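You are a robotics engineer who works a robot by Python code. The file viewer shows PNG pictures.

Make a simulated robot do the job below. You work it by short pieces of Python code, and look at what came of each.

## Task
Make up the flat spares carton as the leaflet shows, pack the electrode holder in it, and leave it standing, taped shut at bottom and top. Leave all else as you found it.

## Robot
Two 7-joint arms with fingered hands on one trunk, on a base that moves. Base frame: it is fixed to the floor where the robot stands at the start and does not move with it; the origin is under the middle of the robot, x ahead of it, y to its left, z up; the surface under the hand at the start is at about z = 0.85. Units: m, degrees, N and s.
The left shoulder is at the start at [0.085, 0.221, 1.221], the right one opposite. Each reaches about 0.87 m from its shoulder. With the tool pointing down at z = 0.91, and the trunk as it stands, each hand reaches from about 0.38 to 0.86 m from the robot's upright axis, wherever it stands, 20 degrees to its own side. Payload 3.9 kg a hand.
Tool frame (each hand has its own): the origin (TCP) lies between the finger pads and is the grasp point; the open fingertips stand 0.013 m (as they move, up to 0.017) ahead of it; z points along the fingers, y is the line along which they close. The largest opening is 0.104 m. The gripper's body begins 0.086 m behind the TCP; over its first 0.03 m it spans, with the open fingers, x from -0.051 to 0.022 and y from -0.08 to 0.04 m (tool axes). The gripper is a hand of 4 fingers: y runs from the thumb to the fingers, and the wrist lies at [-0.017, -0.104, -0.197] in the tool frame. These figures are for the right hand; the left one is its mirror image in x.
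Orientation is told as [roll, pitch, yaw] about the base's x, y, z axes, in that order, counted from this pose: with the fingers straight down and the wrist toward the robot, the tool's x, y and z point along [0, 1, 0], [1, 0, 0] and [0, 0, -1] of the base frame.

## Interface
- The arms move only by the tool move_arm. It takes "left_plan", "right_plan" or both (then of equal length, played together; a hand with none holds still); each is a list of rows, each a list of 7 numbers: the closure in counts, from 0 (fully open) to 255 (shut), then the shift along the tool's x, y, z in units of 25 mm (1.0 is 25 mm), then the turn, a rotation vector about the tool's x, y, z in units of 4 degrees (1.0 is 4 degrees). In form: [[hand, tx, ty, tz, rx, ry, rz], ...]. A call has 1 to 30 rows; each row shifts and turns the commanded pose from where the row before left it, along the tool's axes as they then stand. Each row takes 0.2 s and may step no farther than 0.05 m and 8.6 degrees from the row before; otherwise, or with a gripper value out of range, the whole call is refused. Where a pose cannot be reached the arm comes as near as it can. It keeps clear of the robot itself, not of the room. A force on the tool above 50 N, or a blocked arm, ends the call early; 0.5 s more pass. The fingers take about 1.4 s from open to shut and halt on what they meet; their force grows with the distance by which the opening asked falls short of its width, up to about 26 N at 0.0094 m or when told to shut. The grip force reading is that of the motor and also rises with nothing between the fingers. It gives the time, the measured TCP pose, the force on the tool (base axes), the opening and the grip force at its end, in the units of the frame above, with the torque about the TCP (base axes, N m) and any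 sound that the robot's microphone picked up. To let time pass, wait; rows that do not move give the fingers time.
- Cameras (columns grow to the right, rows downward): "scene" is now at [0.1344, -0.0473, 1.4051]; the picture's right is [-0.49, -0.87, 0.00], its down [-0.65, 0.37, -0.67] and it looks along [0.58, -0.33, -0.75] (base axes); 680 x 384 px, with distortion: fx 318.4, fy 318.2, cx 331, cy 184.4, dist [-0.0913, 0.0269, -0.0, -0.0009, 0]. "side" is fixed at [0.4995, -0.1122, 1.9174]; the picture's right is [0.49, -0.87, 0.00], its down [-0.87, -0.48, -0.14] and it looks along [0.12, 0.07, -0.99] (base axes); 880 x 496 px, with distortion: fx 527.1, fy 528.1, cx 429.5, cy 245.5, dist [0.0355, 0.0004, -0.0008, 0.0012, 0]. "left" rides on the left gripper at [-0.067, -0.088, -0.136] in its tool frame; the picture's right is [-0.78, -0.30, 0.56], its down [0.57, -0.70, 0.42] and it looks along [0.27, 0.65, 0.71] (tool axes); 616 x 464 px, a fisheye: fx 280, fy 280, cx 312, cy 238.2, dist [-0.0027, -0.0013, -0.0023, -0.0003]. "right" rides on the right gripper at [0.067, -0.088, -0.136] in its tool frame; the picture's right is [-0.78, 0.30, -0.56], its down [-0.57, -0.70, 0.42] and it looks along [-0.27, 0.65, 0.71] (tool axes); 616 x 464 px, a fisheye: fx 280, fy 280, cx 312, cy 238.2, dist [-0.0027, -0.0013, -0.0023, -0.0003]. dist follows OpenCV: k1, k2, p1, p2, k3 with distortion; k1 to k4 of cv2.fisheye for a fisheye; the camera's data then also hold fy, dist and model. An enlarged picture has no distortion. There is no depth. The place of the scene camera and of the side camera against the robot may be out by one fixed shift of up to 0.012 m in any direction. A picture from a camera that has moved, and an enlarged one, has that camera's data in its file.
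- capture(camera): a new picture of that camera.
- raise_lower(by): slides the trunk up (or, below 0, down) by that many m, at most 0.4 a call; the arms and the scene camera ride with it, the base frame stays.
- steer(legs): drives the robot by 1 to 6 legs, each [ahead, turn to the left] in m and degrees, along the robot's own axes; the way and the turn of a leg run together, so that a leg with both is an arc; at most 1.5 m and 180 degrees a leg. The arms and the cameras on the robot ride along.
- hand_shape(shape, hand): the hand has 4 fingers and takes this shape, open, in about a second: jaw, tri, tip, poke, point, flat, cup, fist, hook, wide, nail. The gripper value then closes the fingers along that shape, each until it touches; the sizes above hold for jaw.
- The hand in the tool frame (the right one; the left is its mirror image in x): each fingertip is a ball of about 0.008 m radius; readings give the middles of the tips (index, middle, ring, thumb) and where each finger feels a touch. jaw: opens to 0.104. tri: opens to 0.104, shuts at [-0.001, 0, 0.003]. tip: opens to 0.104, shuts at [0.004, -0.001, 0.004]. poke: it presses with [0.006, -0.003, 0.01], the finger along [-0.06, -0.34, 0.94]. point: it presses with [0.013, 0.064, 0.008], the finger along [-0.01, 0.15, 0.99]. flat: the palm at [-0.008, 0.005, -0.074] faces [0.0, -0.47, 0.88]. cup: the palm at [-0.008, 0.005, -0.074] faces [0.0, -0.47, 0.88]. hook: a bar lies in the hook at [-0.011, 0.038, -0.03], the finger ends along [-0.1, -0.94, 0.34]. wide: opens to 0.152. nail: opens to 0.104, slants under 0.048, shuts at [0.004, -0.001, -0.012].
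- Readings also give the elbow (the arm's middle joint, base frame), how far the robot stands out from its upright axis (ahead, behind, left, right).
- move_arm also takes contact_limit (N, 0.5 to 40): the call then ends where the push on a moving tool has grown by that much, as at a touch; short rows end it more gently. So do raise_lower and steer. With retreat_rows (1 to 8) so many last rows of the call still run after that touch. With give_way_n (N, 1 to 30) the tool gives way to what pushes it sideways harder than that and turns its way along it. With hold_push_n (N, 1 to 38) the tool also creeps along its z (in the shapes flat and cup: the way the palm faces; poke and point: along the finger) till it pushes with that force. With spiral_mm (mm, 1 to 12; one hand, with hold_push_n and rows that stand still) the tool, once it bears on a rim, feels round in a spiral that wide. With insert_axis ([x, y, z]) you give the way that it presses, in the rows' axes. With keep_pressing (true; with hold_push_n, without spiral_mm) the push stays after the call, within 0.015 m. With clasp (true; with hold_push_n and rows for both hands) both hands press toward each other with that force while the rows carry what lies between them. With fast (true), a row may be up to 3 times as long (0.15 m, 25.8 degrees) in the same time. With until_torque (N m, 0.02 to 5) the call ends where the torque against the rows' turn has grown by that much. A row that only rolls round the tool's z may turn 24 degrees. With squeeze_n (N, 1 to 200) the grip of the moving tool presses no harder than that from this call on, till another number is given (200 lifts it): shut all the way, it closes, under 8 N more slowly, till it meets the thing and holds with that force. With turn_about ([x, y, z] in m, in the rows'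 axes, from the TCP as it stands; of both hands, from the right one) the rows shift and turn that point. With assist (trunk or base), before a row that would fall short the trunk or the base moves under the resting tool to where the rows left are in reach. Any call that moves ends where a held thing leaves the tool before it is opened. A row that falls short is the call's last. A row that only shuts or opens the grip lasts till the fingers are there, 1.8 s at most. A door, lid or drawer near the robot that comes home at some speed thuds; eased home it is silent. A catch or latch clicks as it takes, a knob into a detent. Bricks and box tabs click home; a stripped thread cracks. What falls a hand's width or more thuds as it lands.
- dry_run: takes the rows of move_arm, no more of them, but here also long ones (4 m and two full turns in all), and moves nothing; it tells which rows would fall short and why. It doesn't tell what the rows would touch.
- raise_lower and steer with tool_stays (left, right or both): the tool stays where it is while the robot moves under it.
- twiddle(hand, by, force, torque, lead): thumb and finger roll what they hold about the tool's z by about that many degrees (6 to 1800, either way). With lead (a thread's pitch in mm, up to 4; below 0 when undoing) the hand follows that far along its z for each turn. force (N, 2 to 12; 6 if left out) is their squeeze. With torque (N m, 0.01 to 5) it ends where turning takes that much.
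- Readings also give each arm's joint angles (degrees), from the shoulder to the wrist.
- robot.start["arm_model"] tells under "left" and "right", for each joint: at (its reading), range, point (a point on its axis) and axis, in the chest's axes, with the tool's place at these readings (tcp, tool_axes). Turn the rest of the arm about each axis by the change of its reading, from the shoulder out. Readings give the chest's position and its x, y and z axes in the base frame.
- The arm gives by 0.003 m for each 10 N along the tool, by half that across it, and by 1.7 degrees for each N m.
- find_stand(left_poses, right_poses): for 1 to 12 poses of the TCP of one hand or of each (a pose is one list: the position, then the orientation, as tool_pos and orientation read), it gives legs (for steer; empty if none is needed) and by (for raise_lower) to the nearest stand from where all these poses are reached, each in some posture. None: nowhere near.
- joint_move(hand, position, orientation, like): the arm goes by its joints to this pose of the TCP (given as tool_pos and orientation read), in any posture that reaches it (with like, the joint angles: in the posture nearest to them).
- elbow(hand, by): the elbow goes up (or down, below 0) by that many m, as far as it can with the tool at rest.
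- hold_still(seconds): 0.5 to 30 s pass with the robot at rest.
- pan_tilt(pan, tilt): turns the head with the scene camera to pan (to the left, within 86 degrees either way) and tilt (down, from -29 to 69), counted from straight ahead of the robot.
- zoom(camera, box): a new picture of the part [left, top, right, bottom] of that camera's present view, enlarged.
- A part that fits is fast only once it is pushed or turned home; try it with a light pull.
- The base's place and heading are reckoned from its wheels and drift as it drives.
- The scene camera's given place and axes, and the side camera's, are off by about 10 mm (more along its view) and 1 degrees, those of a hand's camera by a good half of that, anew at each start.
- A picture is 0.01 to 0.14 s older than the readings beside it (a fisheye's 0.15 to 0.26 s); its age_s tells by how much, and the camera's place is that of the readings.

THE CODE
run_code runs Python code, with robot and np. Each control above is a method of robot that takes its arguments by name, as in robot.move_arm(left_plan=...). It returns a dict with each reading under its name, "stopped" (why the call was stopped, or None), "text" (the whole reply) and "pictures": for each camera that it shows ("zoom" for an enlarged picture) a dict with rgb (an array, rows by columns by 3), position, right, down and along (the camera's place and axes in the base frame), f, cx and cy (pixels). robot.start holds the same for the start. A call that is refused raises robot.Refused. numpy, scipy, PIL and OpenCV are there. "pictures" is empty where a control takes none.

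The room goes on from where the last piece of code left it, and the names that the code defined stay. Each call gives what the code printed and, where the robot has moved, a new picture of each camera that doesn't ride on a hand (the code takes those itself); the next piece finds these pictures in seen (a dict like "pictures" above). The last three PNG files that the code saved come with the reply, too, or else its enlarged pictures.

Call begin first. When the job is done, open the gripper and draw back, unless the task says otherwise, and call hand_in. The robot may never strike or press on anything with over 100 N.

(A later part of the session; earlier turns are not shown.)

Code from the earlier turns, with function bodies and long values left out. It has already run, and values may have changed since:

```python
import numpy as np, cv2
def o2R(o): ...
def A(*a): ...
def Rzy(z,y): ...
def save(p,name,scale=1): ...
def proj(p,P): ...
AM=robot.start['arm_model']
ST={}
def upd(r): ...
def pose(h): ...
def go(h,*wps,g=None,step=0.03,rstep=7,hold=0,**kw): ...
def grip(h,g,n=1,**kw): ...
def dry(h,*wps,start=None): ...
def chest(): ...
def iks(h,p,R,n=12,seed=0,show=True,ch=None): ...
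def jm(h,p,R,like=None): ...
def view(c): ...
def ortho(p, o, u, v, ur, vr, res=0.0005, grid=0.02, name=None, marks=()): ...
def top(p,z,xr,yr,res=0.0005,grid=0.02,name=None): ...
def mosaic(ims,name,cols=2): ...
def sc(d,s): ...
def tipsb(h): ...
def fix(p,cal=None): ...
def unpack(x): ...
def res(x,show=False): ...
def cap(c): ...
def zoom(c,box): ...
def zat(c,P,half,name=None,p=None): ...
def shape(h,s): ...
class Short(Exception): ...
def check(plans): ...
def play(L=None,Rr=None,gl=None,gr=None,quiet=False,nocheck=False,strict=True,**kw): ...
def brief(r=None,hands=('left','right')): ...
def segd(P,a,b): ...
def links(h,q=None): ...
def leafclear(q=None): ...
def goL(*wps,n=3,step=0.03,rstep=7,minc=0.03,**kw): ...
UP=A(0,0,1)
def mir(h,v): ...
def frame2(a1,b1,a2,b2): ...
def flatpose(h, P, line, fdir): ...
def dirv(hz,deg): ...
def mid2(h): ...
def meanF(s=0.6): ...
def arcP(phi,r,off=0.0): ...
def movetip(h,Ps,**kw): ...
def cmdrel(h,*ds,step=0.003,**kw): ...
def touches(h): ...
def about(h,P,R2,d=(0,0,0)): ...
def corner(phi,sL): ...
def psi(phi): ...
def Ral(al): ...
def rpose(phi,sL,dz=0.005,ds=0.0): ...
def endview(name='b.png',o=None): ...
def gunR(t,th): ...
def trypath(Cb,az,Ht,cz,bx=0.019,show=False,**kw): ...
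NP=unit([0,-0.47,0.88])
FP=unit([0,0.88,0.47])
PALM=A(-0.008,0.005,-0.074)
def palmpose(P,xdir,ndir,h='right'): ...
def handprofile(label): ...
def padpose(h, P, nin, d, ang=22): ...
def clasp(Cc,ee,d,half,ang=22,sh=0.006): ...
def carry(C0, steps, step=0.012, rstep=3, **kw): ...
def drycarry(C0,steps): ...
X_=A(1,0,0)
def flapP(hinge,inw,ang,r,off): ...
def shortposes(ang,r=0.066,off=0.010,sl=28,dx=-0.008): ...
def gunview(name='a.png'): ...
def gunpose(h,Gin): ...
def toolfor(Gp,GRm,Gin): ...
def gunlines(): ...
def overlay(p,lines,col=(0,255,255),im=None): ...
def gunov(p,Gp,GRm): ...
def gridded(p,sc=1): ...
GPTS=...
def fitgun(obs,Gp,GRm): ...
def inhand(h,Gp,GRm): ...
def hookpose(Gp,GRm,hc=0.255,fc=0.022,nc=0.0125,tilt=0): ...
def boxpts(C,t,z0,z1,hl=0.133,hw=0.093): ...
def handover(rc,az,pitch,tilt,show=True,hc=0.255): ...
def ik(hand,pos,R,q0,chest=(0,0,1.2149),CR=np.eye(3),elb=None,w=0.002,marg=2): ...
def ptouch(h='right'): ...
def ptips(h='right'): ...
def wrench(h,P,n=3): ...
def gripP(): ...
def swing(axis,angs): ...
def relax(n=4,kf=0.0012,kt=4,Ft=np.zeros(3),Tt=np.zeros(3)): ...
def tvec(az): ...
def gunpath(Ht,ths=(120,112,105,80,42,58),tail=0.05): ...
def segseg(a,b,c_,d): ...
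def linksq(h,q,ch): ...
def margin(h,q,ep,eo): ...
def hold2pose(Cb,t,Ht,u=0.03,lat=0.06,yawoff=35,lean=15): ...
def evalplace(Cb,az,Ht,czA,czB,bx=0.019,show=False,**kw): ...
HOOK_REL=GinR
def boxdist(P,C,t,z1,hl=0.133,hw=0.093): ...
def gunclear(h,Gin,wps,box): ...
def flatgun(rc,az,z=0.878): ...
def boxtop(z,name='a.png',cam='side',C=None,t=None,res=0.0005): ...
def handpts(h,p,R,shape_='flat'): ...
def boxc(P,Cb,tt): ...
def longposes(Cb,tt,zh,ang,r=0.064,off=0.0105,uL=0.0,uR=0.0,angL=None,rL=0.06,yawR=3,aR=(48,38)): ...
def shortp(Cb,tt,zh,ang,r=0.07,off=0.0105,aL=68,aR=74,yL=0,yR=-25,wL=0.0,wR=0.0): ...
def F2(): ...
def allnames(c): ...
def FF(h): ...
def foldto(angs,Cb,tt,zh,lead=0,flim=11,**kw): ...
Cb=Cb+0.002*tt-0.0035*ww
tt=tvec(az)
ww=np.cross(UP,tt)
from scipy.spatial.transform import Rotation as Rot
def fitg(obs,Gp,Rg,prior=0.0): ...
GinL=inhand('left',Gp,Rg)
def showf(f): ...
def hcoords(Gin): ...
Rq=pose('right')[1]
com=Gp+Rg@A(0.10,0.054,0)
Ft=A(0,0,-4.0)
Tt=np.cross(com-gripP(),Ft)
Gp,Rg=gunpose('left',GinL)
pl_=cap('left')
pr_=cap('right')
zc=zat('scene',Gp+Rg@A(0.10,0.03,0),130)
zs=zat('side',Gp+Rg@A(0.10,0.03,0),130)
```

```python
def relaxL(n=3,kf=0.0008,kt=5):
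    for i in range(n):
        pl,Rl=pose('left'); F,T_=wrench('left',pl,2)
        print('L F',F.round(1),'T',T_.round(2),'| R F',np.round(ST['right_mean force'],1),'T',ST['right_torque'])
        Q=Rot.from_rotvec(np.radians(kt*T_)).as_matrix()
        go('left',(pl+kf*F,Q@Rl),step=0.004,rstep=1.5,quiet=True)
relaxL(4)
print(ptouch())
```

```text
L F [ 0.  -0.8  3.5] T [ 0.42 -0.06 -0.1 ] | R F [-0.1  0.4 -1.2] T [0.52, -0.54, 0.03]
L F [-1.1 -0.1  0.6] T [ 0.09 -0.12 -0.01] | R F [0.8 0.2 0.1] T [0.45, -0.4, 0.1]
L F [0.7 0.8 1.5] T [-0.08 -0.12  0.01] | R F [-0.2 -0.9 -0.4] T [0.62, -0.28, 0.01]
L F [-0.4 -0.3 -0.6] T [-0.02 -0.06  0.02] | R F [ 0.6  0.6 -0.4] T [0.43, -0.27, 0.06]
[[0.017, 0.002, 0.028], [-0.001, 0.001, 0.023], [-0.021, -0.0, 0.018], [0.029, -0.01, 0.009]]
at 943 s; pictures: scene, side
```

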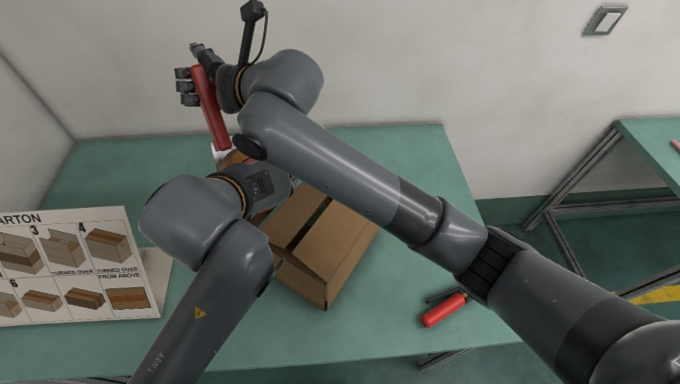

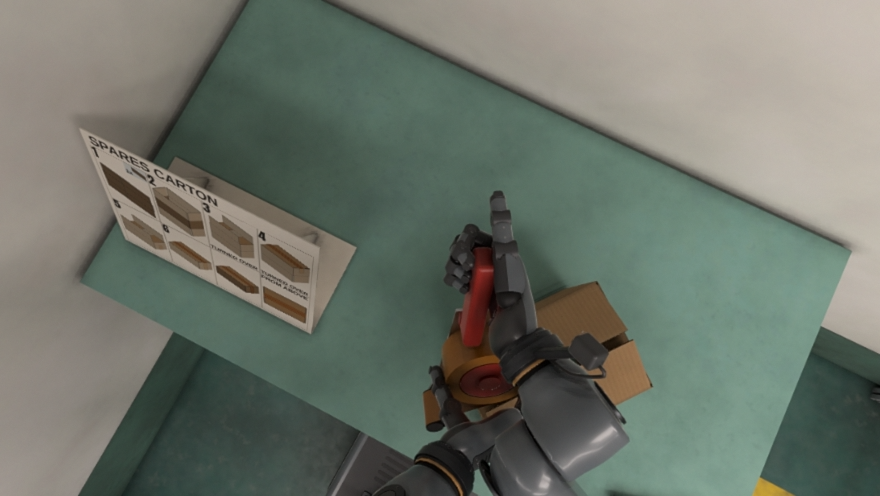

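```python
grip('left',130,1,squeeze_n=8,quiet=True)
grip('left',20,3,squeeze_n=200,quiet=True)
upd(robot.hold_still(seconds=1)); brief()
print(ptouch())
pl_=cap('left'); save(gunov(pl_,*gunpose('left',GinL)),'a.png')
```

```text
t=943.7 stopped=None
 left p=[0.4711, -0.2101, 1.2203] o=[46.5, 5.4, -62.0] F=[-0.2, -0.9, -0.3] T=[0.02, 0.05, -0.14] gap=0.1091 gf=10.0 q=[-6.0, 14.1, -41.3, 140.5, -16.0, -78.9, -40.3] elb=[0.0774, -0.0376, 1.1785]
  | left_mean force: [0.16, -0.91, -0.87]
  | left_touch: [[-0.0102, 0.0474, -0.015], [0.0115, 0.0519, 0.0035], [0.0309, 0.0488, 0.0008], [-0.0001, -0.0523, -0.0215]]
  | right_mean force: [-0.57, 0.96, 0.08]
  | right_touch: [[0.0077, -0.0061, -0.0489], [-0.01, -0.0053, -0.0526], [-0.0291, -0.0043, -0.058], [0.021, -0.0092, -0.0709]]
t=945.5 stopped=None
 left p=[0.4704, -0.2106, 1.221] o=[46.6, 5.3, -61.7] F=[-0.2, 0.5, -0.4] T=[-0.01, -0.01, 0.0] gap=0.1398 gf=0.1 q=[-6.3, 14.2, -41.3, 140.5, -16.2, -78.6, -40.2] elb=[0.0761, -0.035, 1.1796]
  | left_mean force: [-0.2, -1.14, -0.78]
  | right_mean force: [-0.11, 1.12, 0.02]
  | right_touch: [[0.0075, -0.007, -0.0497], [-0.0102, -0.0047, -0.0531], [-0.0292, -0.004, -0.0579], [0.0208, -0.0085, -0.0709]]
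t=946.5 stopped=None
 left p=[0.4704, -0.2106, 1.221] o=[46.6, 5.3, -61.7] F=[0.3, 0.3, -0.3] T=[-0.04, -0.03, 0.01] gap=0.1398 gf=0.1 q=[-6.3, 14.2, -41.3, 140.5, -16.2, -78.6, -40.2] elb=[0.0761, -0.035, 1.1796]
 right p=[0.5662, -0.0786, 1.3647] o=[94.1, 38.1, 5.0] F=[0.5, 0.9, -0.9] T=[0.51, -0.29, 0.02] gap=0.0019 gf=25.7 q=[40.2, 11.6, -45.9, 105.1, 31.8, -46.8, 133.6] elb=[0.3009, -0.5417, 1.2597]
  | left_mean force: [-0.15, 0.0, 0.16]
  | right_mean force: [0.05, -0.08, 0.03]
  | right_touch: [[0.0073, -0.0068, -0.0492], [-0.0109, -0.0042, -0.0526], [-0.0287, -0.0035, -0.058], [0.0218, -0.009, -0.0712]]
[[0.015, 0.001, 0.027], [-0.003, 0.002, 0.023], [-0.021, 0.0, 0.018], [0.03, -0.011, 0.009]]
at 947 s; pictures: scene, side, a.png
```

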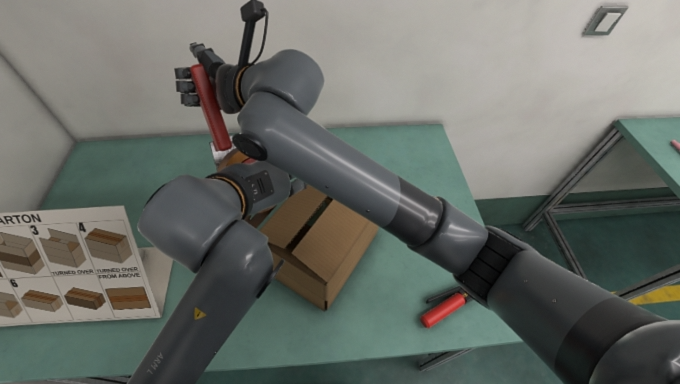

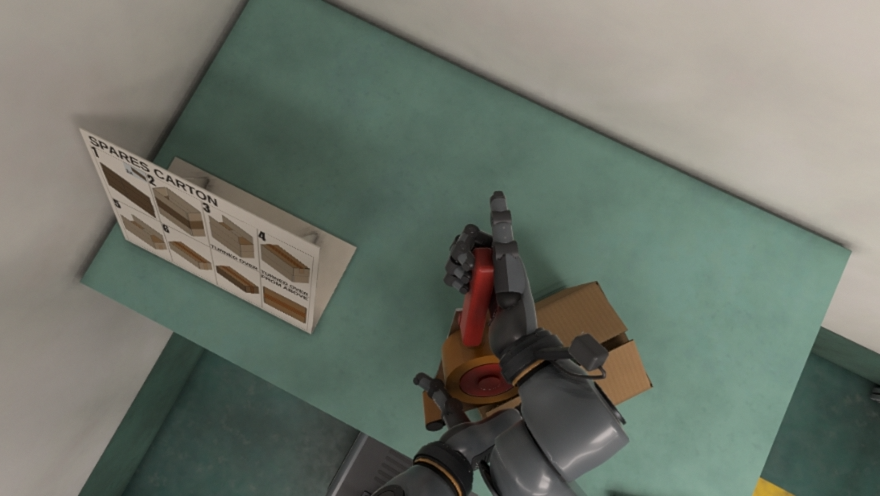

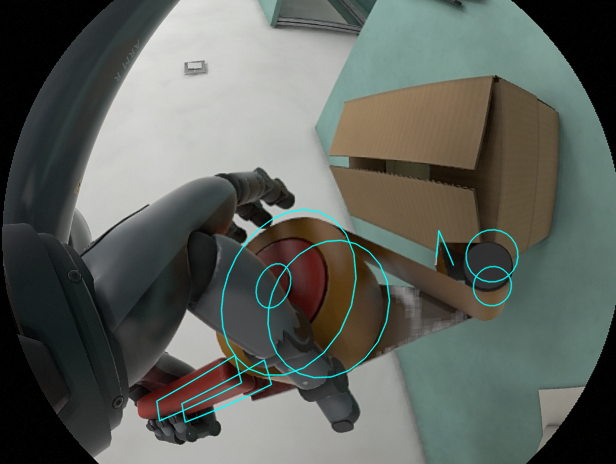

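```python
GinR=(HOOK_REL[0].copy(),HOOK_REL[1].copy())
pl,Rl=pose('left'); pr,Rq=pose('right')
zl=Rl[:,2]
wps=[(pr+0.06*zl,Rq),(pr+0.06*zl+A(0.06,0.0,0.05),Rq)]
print(gunclear('right',GinR,wps,(Cb,tt,1.085)))
print(dry('right',*wps)['text'][:200])
try:
    go('right',*wps,step=0.015,rstep=3)
except Short as e: print('short',e)
print(ptouch())
upd(robot.hold_still(seconds=1)); print(ST['right_mean force'],ST['right_torque'])
Gp,Rg=gunpose('right',GinR)
pl_=cap('left'); save(gunov(pl_,Gp,Rg),'a.png',2)
```

```text
gun clearance: box 0.024 leaflet 0.205 lowest 1.090
(np.float64(0.023791853727283273), np.float64(0.2046992869464762), np.float64(1.089865997805909))
3 rows: right hand would fall short: row 1 (row 1: the arm would meet the other arm; short by 0.006 m and 0.0 degrees; another posture of the arm reaches the last pose; with assist the robot looks for a place from which the rows are in reach)
right fingertips at the last pose, as now bent (base frame): [[0.663, -0.101, 1.382], [0.652, -0.104, 1.367], [0.641, -0.109, 1.352], [0.733, -0.095, 1.381]]
right hand would fall short: row 1 (row 1: the arm would meet the other arm; short by 0.006 m and 0.0 degrees; another posture of the arm reaches the last pose; with assist the robot looks for a place
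short right hand would fall short: row 4 (row 4: the arm would meet the other arm; short by 0.007 m and 0.0 degrees; another posture of the arm reaches the last pose; with assist the robot looks for a place from which the rows are in reach)
[[0.015, 0.001, 0.027], [-0.003, 0.002, 0.023], [-0.021, 0.0, 0.018], [0.03, -0.011, 0.009]]
[0.03, -0.19, -0.01] [0.52, -0.31, -0.01]
at 948 s; pictures: scene, side, a.png
```

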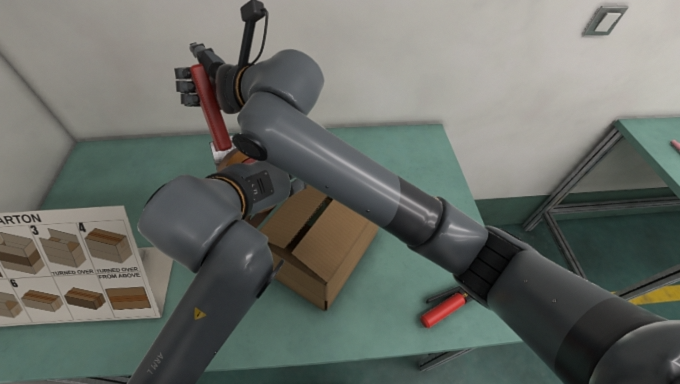

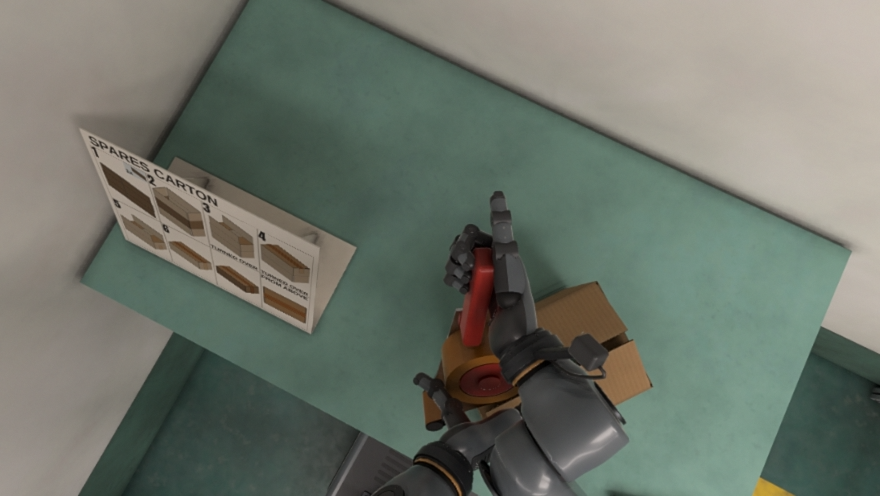

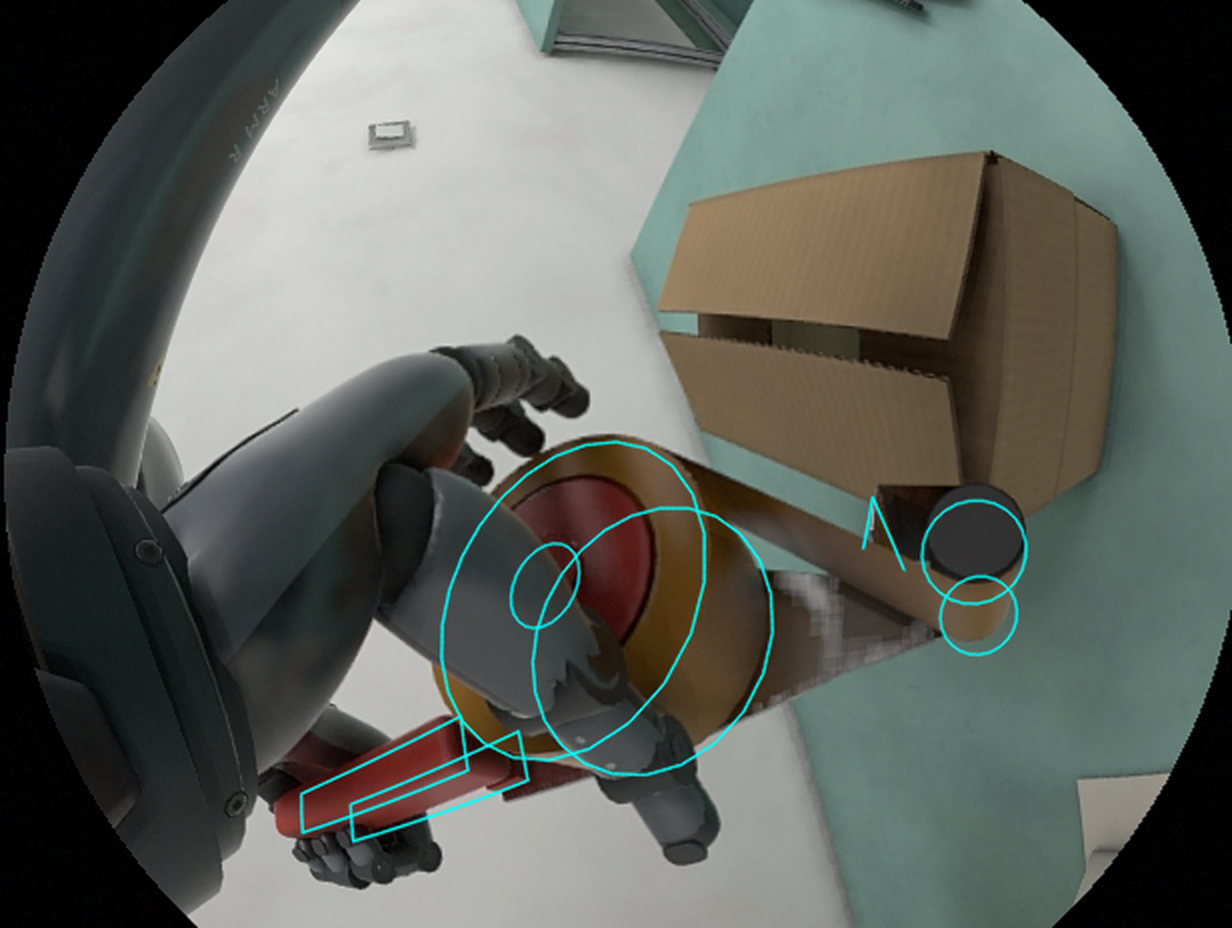

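```python
Gp,Rg=gunpose('right',GinR); hh=Rg[:,0]
wps=[(pr+0.055*zl+0.035*hh,Rq),(pr+0.065*zl+0.07*hh+A(0.03,0.0,0.01),Rq)]
print(gunclear('right',GinR,wps,(Cb,tt,1.085)))
try:
    go('right',*wps,step=0.015,rstep=3)
except Short as e: print('short',e)
print(ptouch())
upd(robot.hold_still(seconds=1)); print(ST['right_mean force'],ST['right_torque'])
Gp,Rg=gunpose('right',GinR)
pl_=cap('left'); save(gunov(pl_,Gp,Rg),'a.png',2)
```

```text
gun clearance: box 0.047 leaflet 0.192 lowest 1.119
(np.float64(0.046806764896625226), np.float64(0.1922066285044711), np.float64(1.1189641204630085))
t=950.2 stopped=None
 right p=[0.6807, -0.037, 1.3817] o=[93.4, 38.6, 4.7] F=[-0.5, -0.6, -3.2] T=[0.4, -0.29, -0.02] gap=0.0019 gf=25.0 q=[64.4, 9.0, -49.1, 73.2, 54.3, -33.6, 125.6] elb=[0.3716, -0.495, 1.3576]
  | right_touch: [[0.0078, -0.0067, -0.0493], [-0.0107, -0.0045, -0.0528], [-0.0287, -0.0036, -0.0578], [0.0208, -0.0088, -0.071]]
[[0.016, 0.001, 0.027], [-0.003, 0.002, 0.023], [-0.021, 0.0, 0.018], [0.029, -0.011, 0.009]]
[0.19, 0.22, -4.11] [0.47, -0.3, 0.02]
at 951 s; pictures: scene, side, a.png
```

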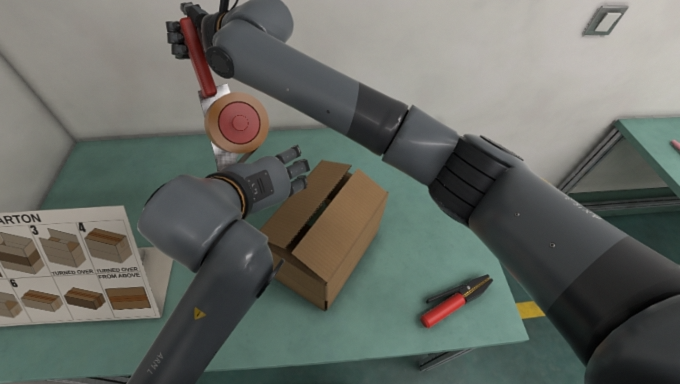

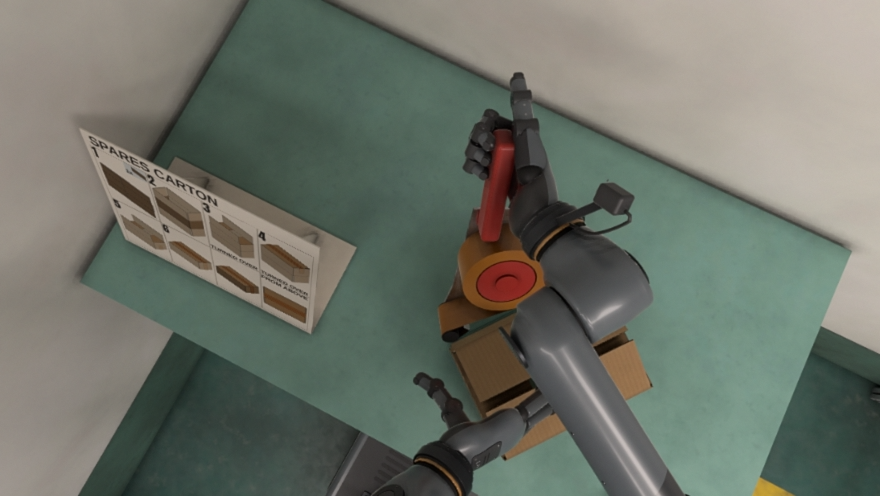

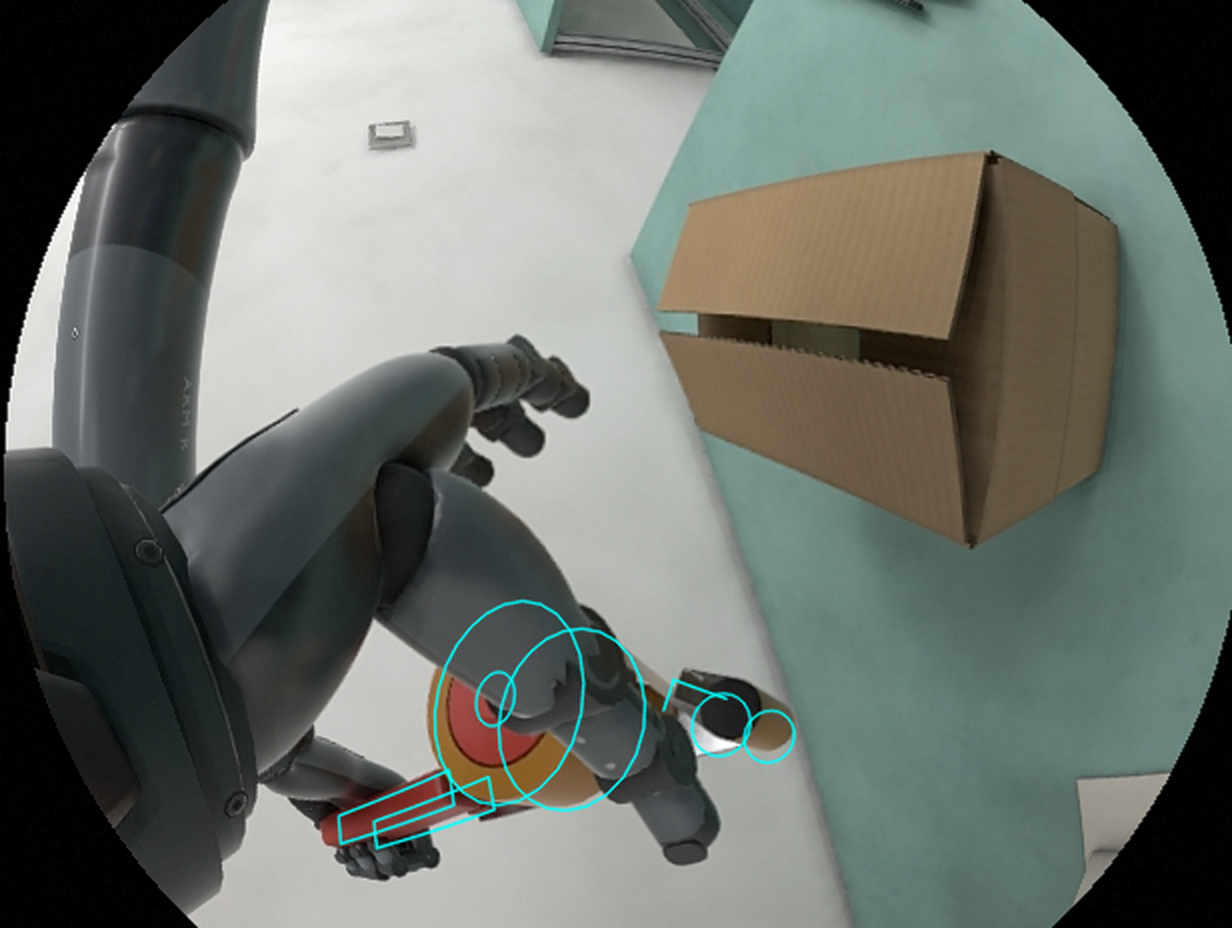

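```python
def gp(u,z,th,lat=0.0,Gin=None):
    return toolfor(Cb*A(1,1,0)+u*tt+lat*ww+z*UP,gunR(tt,th),GinR if Gin is None else Gin)
pr,Rq=pose('right')
T1=gp(-0.17,1.14,100)
Rm=Rot.from_rotvec(0.5*Rot.from_matrix(T1[1]@Rq.T).as_rotvec()).as_matrix()@Rq
Gm=A(0.64,-0.24,1.16)
w1=toolfor(Gm,Rm@GinR[1],GinR)
wps=[w1,T1]
print(gunclear('right',GinR,wps,(Cb,tt,1.085)))
print(dry('right',*wps)['text'][:300])
try:
    go('right',*wps,step=0.025,rstep=4)
except Short as e: print('short',e)
print(ptouch())
```

```text
gun clearance: box 0.043 leaflet 0.208 lowest 1.127
(np.float64(0.042602059170549614), np.float64(0.20754472412887748), np.float64(1.1273393030628478))
8 rows: every row is in reach
right fingertips at the last pose, as now bent (base frame): [[0.705, -0.469, 1.42], [0.704, -0.466, 1.402], [0.703, -0.463, 1.383], [0.762, -0.454, 1.46]]
every row is in reach
right fingertips at the last pose, as now bent (base frame): [[0.705, -0.469, 1.42], [0.704, -0.466, 1.402], [0.703, -0.463, 1.383], [0.762, -0.454, 1.46]]
t=956.3 stopped=None
 right p=[0.6907, -0.428, 1.4312] o=[114.0, 1.3, 29.6] F=[-0.2, -1.6, -2.9] T=[0.19, 0.13, 0.0] gap=0.0018 gf=26.0 q=[46.2, 26.3, 2.0, 60.3, 127.8, -75.8, 30.8] elb=[0.3268, -0.6266, 1.3175]
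  | right_touch: [[0.0077, -0.0074, -0.0491], [-0.01, -0.0057, -0.0529], [-0.0284, -0.0032, -0.0582], [0.0214, -0.0073, -0.0717]]
[[0.016, 0.001, 0.028], [-0.002, 0.001, 0.024], [-0.02, 0.0, 0.018], [0.029, -0.01, 0.008]]
at 956 s; pictures: scene, side
```

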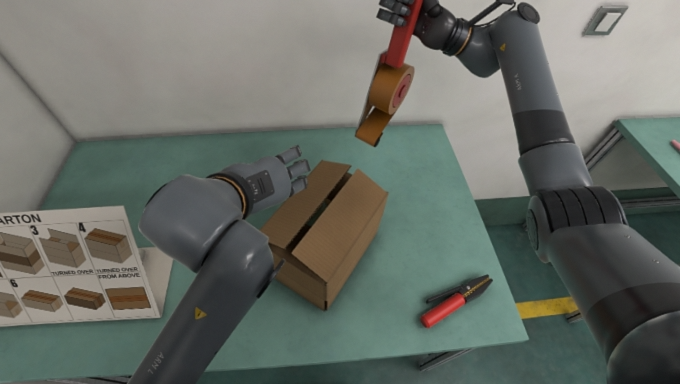

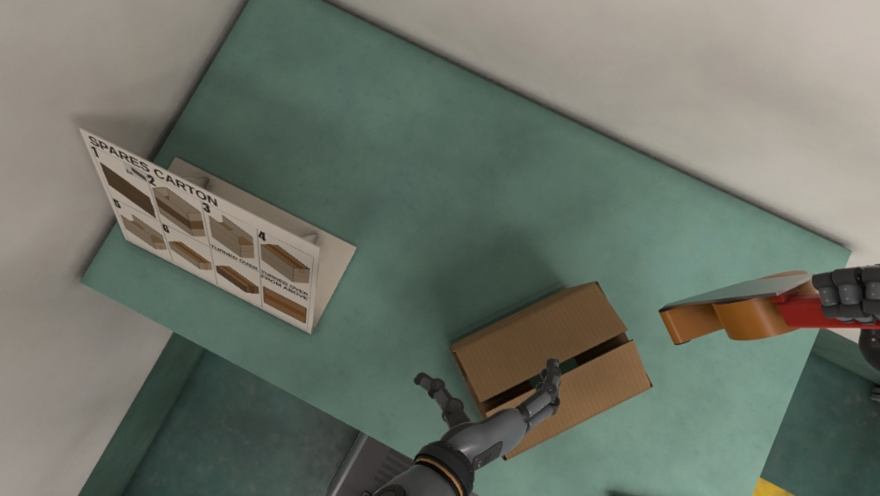

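```python
shape('left','jaw')
H1R=Rzy(-UP,ww)
H1=Cb*A(1,1,0)+0.07*tt+1.055*UP
pl,Rl=pose('left')
try:
    goL((A(0.50,-0.24,1.19),o2R([20,0,-90])),(H1+0.07*UP,H1R))
    grip('left',140,1,quiet=True)
except Short as e: print('short',e)
r=upd(robot.raise_lower(by=1.35-chest()[0][2],tool_stays='both')); print(r['stopped'],chest()[0]); brief()
print(leafclear()); print(boxc(tipsb('left'),Cb,tt).round(3))
```

```text
t=963.6 stopped=None
 left p=[0.4685, -0.2867, 1.1271] o=[0.0, 0.1, -124.7] F=[-0.5, 0.2, 0.5] T=[0.0, 0.02, -0.04] gap=0.0976 gf=0.1 q=[30.3, 23.0, -32.0, 104.2, 75.4, -101.0, -65.6] elb=[0.2673, -0.0069, 1.2444]
  | right_touch: [[0.008, -0.0068, -0.049], [-0.01, -0.0061, -0.0528], [-0.0287, -0.0039, -0.0578], [0.0208, -0.0077, -0.0713]]
clear [np.float64(0.216), np.float64(0.196), np.float64(0.293), np.float64(0.268)]
t=965.5 stopped=None
 left p=[0.4684, -0.2864, 1.1273] o=[0.1, 0.1, -124.7] F=[-0.2, 0.9, 0.2] T=[0.0, 0.02, 0.01] gap=0.0457 gf=0.1 q=[30.2, 23.0, -31.9, 104.3, 75.3, -100.9, -65.6] elb=[0.2636, -0.0032, 1.2447]
  | left_mean force: [0.02, 0.19, -0.15]
  | right_mean force: [0.19, 0.17, -4.15]
  | right_touch: [[0.0081, -0.0068, -0.0491], [-0.0099, -0.006, -0.0519], [-0.0291, -0.004, -0.0585], [0.0207, -0.0079, -0.071]]
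None [ 0.0182 -0.3122  1.3525]
t=967.9 stopped=None
 left p=[0.4682, -0.2869, 1.1275] o=[0.1, 0.1, -124.7] F=[-0.8, 0.0, -1.6] T=[0.0, 0.03, 0.02] gap=0.0466 gf=0.0 q=[38.4, 23.2, -24.5, 110.6, 84.9, -109.8, -53.1] elb=[0.3003, -0.0082, 1.1629]
 right p=[0.6903, -0.4268, 1.4326] o=[114.2, 1.1, 29.5] F=[0.3, -1.0, -3.4] T=[0.15, 0.1, 0.01] gap=0.0018 gf=26.0 q=[52.4, 31.6, 0.7, 67.1, 129.2, -69.4, 42.5] elb=[0.3466, -0.6457, 1.241]
  | right_touch: [[0.0078, -0.0071, -0.0489], [-0.0101, -0.0059, -0.0537], [-0.0285, -0.0032, -0.0578], [0.0217, -0.0076, -0.0716]]
[np.float64(0.149), np.float64(0.15), np.float64(0.293), np.float64(0.268)]
[[ 0.08   0.031  1.124]
 [ 0.06   0.033  1.123]
 [ 0.039  0.033  1.126]
 [ 0.07  -0.031  1.125]]
at 968 s; pictures: scene, side
```

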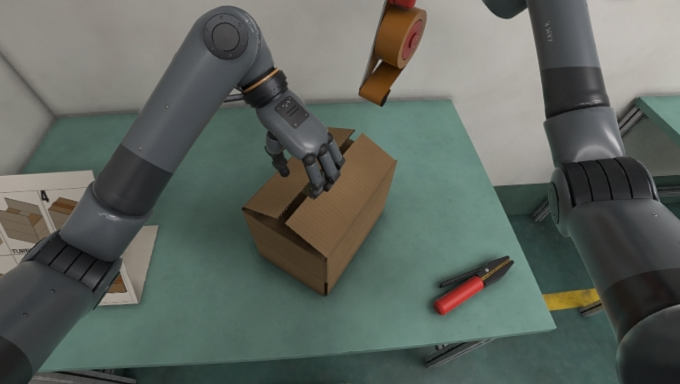

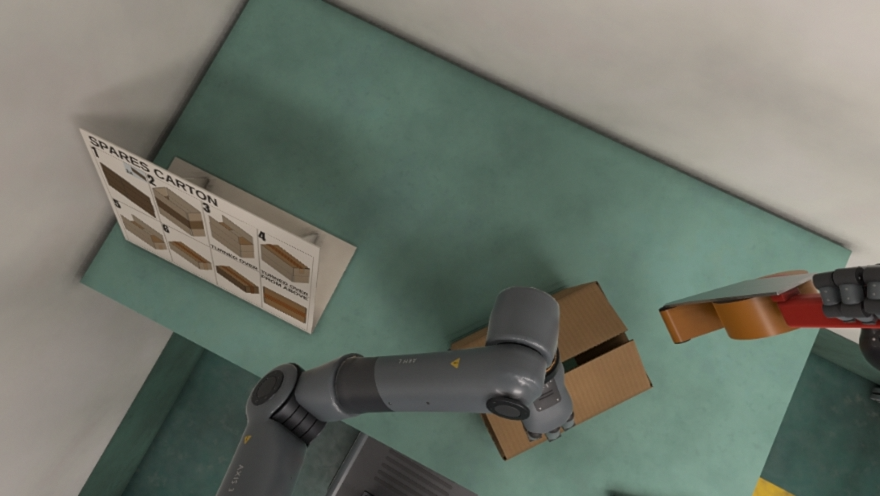

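```python
r=upd(robot.elbow(hand='left',by=0.08)); brief(hands=('left',)); print(leafclear())
print([ (j['range']) for j in AM['left']['joints']] if 'joints' in AM['left'] else AM['left'].keys())
go('right',gp(-0.19,1.06,104),step=0.02,rstep=3,quiet=True)
Gp,Rg=gunpose('right',GinR)
zs=zat('side',Gp+Rg@A(0.08,0.03,0),100); zc=zat('scene',Gp+Rg@A(0.06,0.03,0),110); pr_=cap('right')
save(gunov(zs,Gp,Rg),'a.png'); save(gunov(zc,Gp,Rg),'b.png',2); save(gunov(pr_,Gp,Rg),'c.png',2)
for n_,p_ in (('right',pr_),('side',zs),('scene',zc)):
    print(n_,{k:np.round(proj(p_,Gp+Rg@v)).ravel().tolist() for k,v in GPTS.items()})
```

```text
t=969.0 stopped=None
 left p=[0.4682, -0.2868, 1.1271] o=[0.0, 0.2, -124.7] F=[0.2, -1.5, 0.6] T=[-0.01, -0.01, -0.03] gap=0.0466 gf=0.0 q=[49.8, 41.4, -39.4, 111.2, 100.6, -91.5, -53.7] elb=[0.3244, 0.0542, 1.2332]
  | right_touch: [[0.008, -0.0073, -0.0487], [-0.0099, -0.0062, -0.0531], [-0.0293, -0.0046, -0.0577], [0.0207, -0.0077, -0.0706]]
[np.float64(0.149), np.float64(0.144), np.float64(0.293), np.float64(0.268)]
dict_keys(['at', 'range', 'point', 'axis', 'slides', 'tcp', 'tool_axes'])
right {'rt': [586.0, 414.0], 'rb': [569.0, 380.0], 'he': [358.0, 228.0], 'hf': [537.0, 339.0], 'pc': [536.0, 246.0], 'bt': [603.0, 394.0], 'bb': [582.0, 360.0], 'hub': [607.0, 345.0], 'hb': [359.0, 209.0]}
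side {'rt': [264.0, 382.0], 'rb': [196.0, 254.0], 'he': [1116.0, 186.0], 'hf': [679.0, 257.0], 'pc': [743.0, 69.0], 'bt': [340.0, 347.0], 'bb': [271.0, 219.0], 'hub': [616.0, 286.0], 'hb': [1051.0, 75.0]}
scene {'rt': [328.0, 304.0], 'rb': [268.0, 278.0], 'he': [465.0, -190.0], 'hf': [395.0, 57.0], 'pc': [367.0, 6.0], 'bt': [346.0, 277.0], 'bb': [287.0, 253.0], 'hub': [404.0, 143.0], 'hb': [415.0, -201.0]}
at 970 s; pictures: scene, side, a.png, b.png, c.png
```

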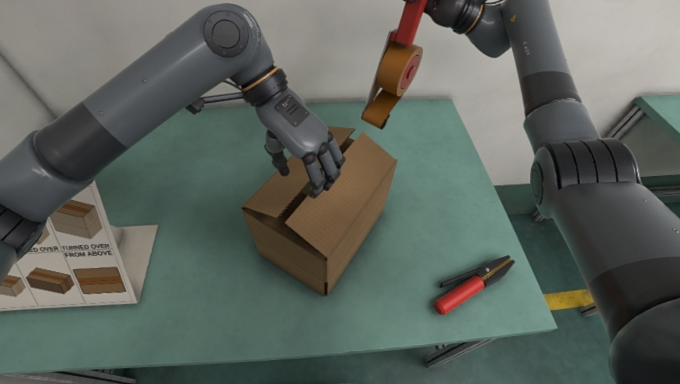

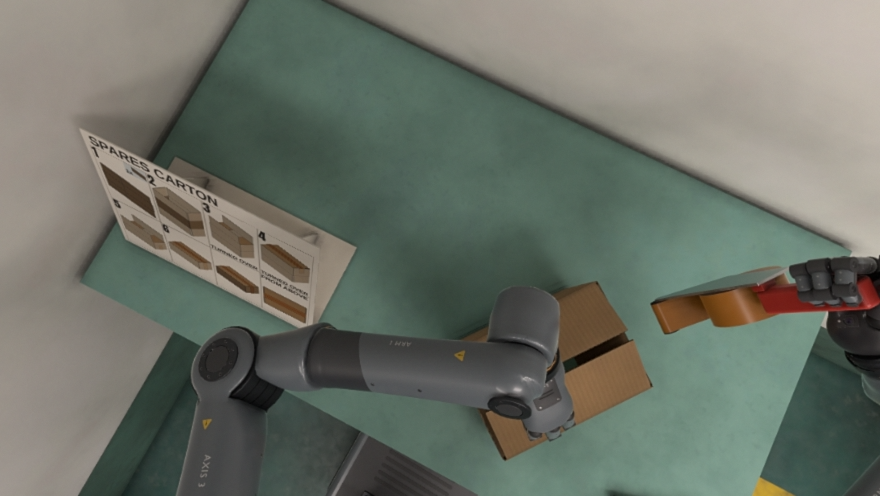

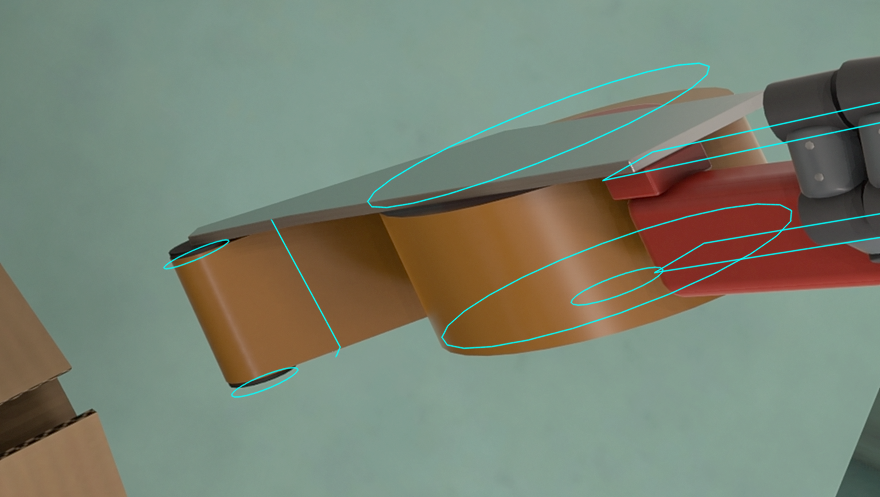

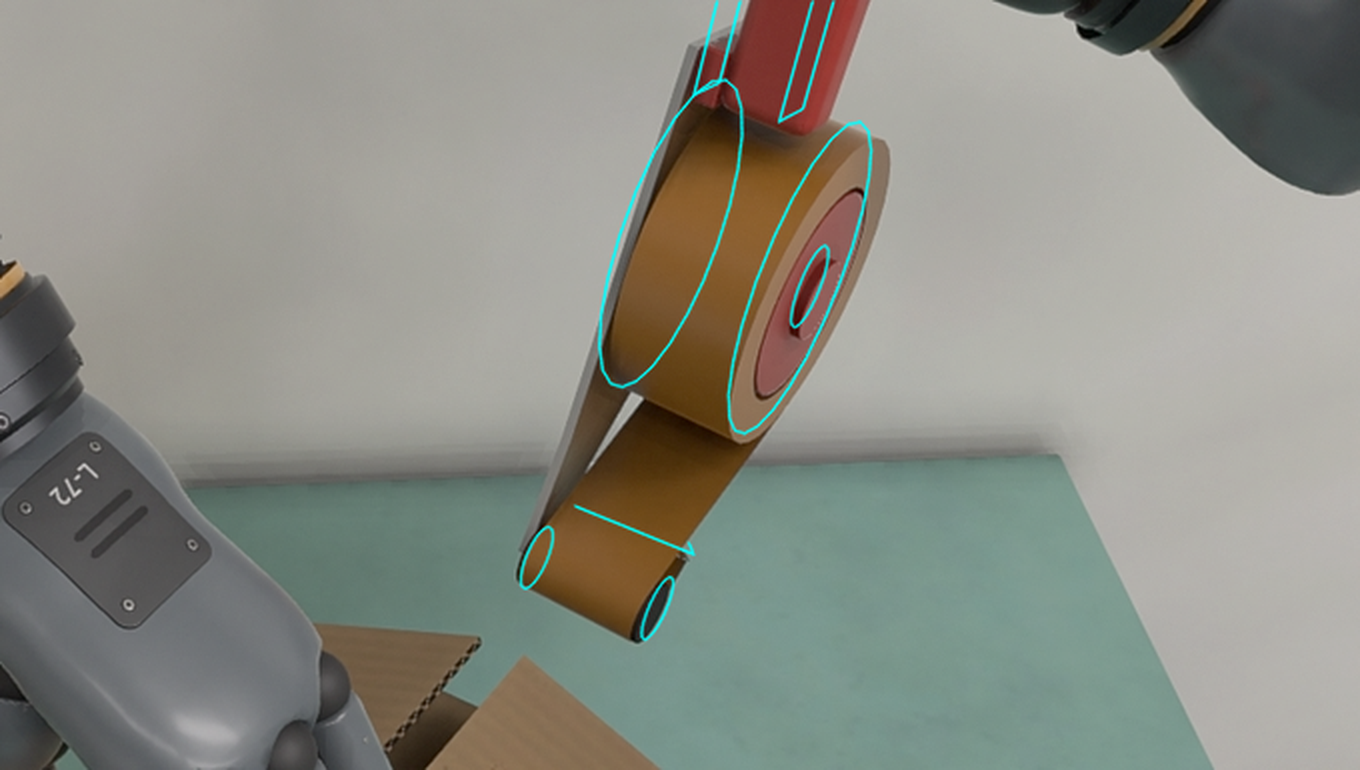

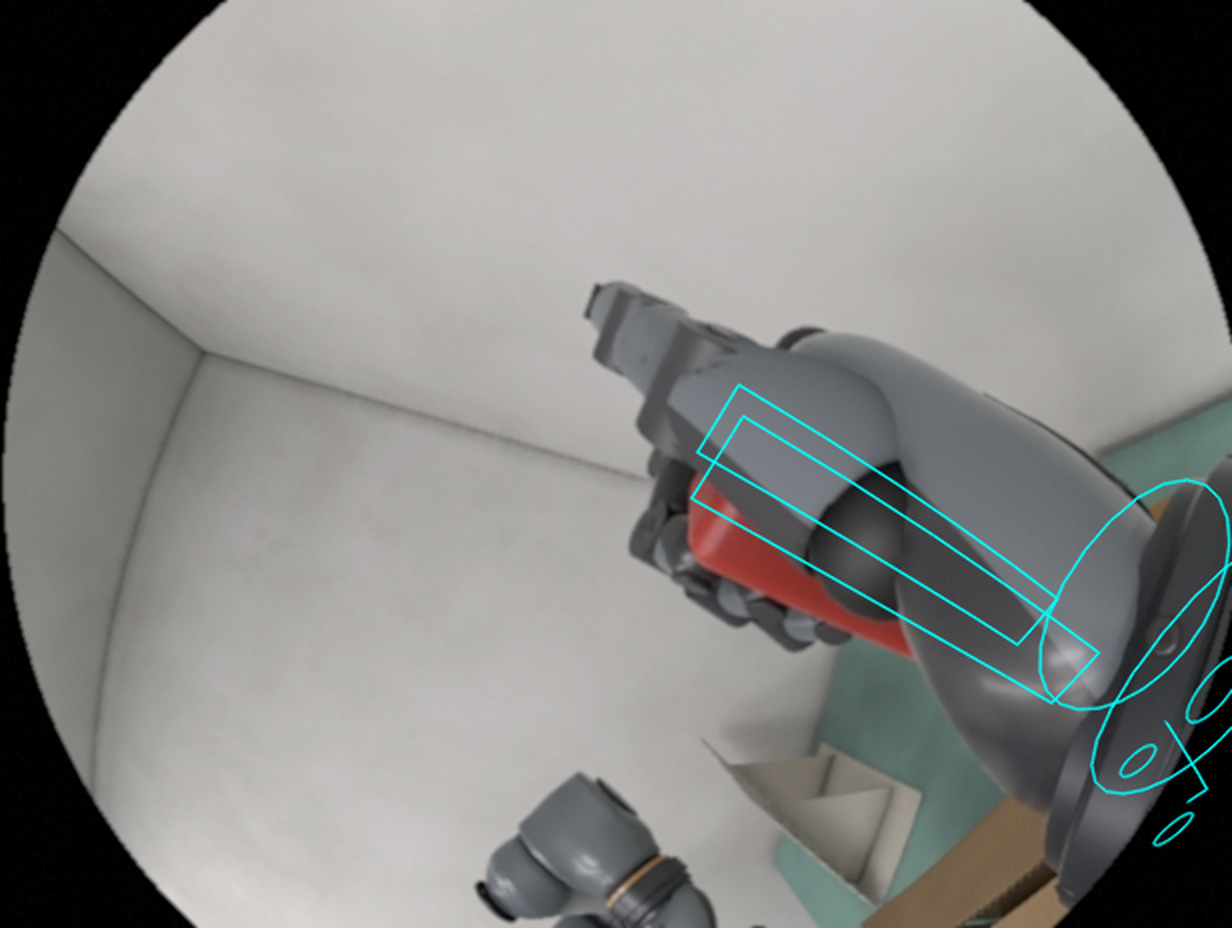

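```python
obs=[(zc,'rt',(326,302.5)),(zc,'hub',(410,150)),(zc,'hf',(409,64)),(zc,'bt',(343,278.5)),(zc,'rb',(266.5,276.5)),
     (zs,'rb',(199,246)),(zs,'rt',(261,374)),(zs,'pc',(765,93)),(zs,(0.1636,0.0205,-0.015),(678,296)),(zs,(0.1636,0.0205,0.015),(628,200)),
     (pr_,(0.294,0.0205,-0.015),(348,277))]
Gp,Rg=fitg(obs,Gp,Rg)
GinR=inhand('right',Gp,Rg); print(GinR,hcoords(GinR))
go('right',gp(-0.19,1.04,104),step=0.02,rstep=3,quiet=True)
Gp,Rg=gunpose('right',GinR)
zs=zat('side',Gp+Rg@A(0.05,0.03,0),80); zc=zat('scene',Gp+Rg@A(0.06,0.03,0),90)
save(gunov(zs,Gp,Rg),'a.png'); save(gunov(zc,Gp,Rg),'b.png',2)
print(boxc(Gp,Cb,tt),np.array([tt,ww,UP])@Rg)
```

```text
res mm [[-0.1, 1.1], [0.0, -1.6], [-0.0, -0.0], [0.9, -1.1], [0.0, -1.3], [-0.2, -0.4], [0.4, -0.8], [0.5, 1.0], [-2.3, 1.0], [-1.3, 2.3], [1.2, -2.8]] d [ 3.2  0.9 -1.1] rot [ 3.8 -2.7  0.2]
(array([-0.2724, -0.0136, -0.1054]), array([[ 0.9738,  0.2066, -0.0947],
       [-0.009 ,  0.4513,  0.8923],
       [ 0.2271, -0.8681,  0.4414]])) ([[0.0283, -0.0024, 0.0109], [-0.0438, -0.0098, -0.0043]], [[0.97, 0.21, -0.09], [0.1, -0.01, 1.0], [0.2, -0.98, -0.03]])
[[-0.1896 -0.0017  1.0417]] [[-0.2454 -0.9694  0.0016]
 [ 0.0045 -0.0028 -1.    ]
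 [ 0.9694 -0.2454  0.0051]]
at 971 s; pictures: scene, side, a.png, b.png
```

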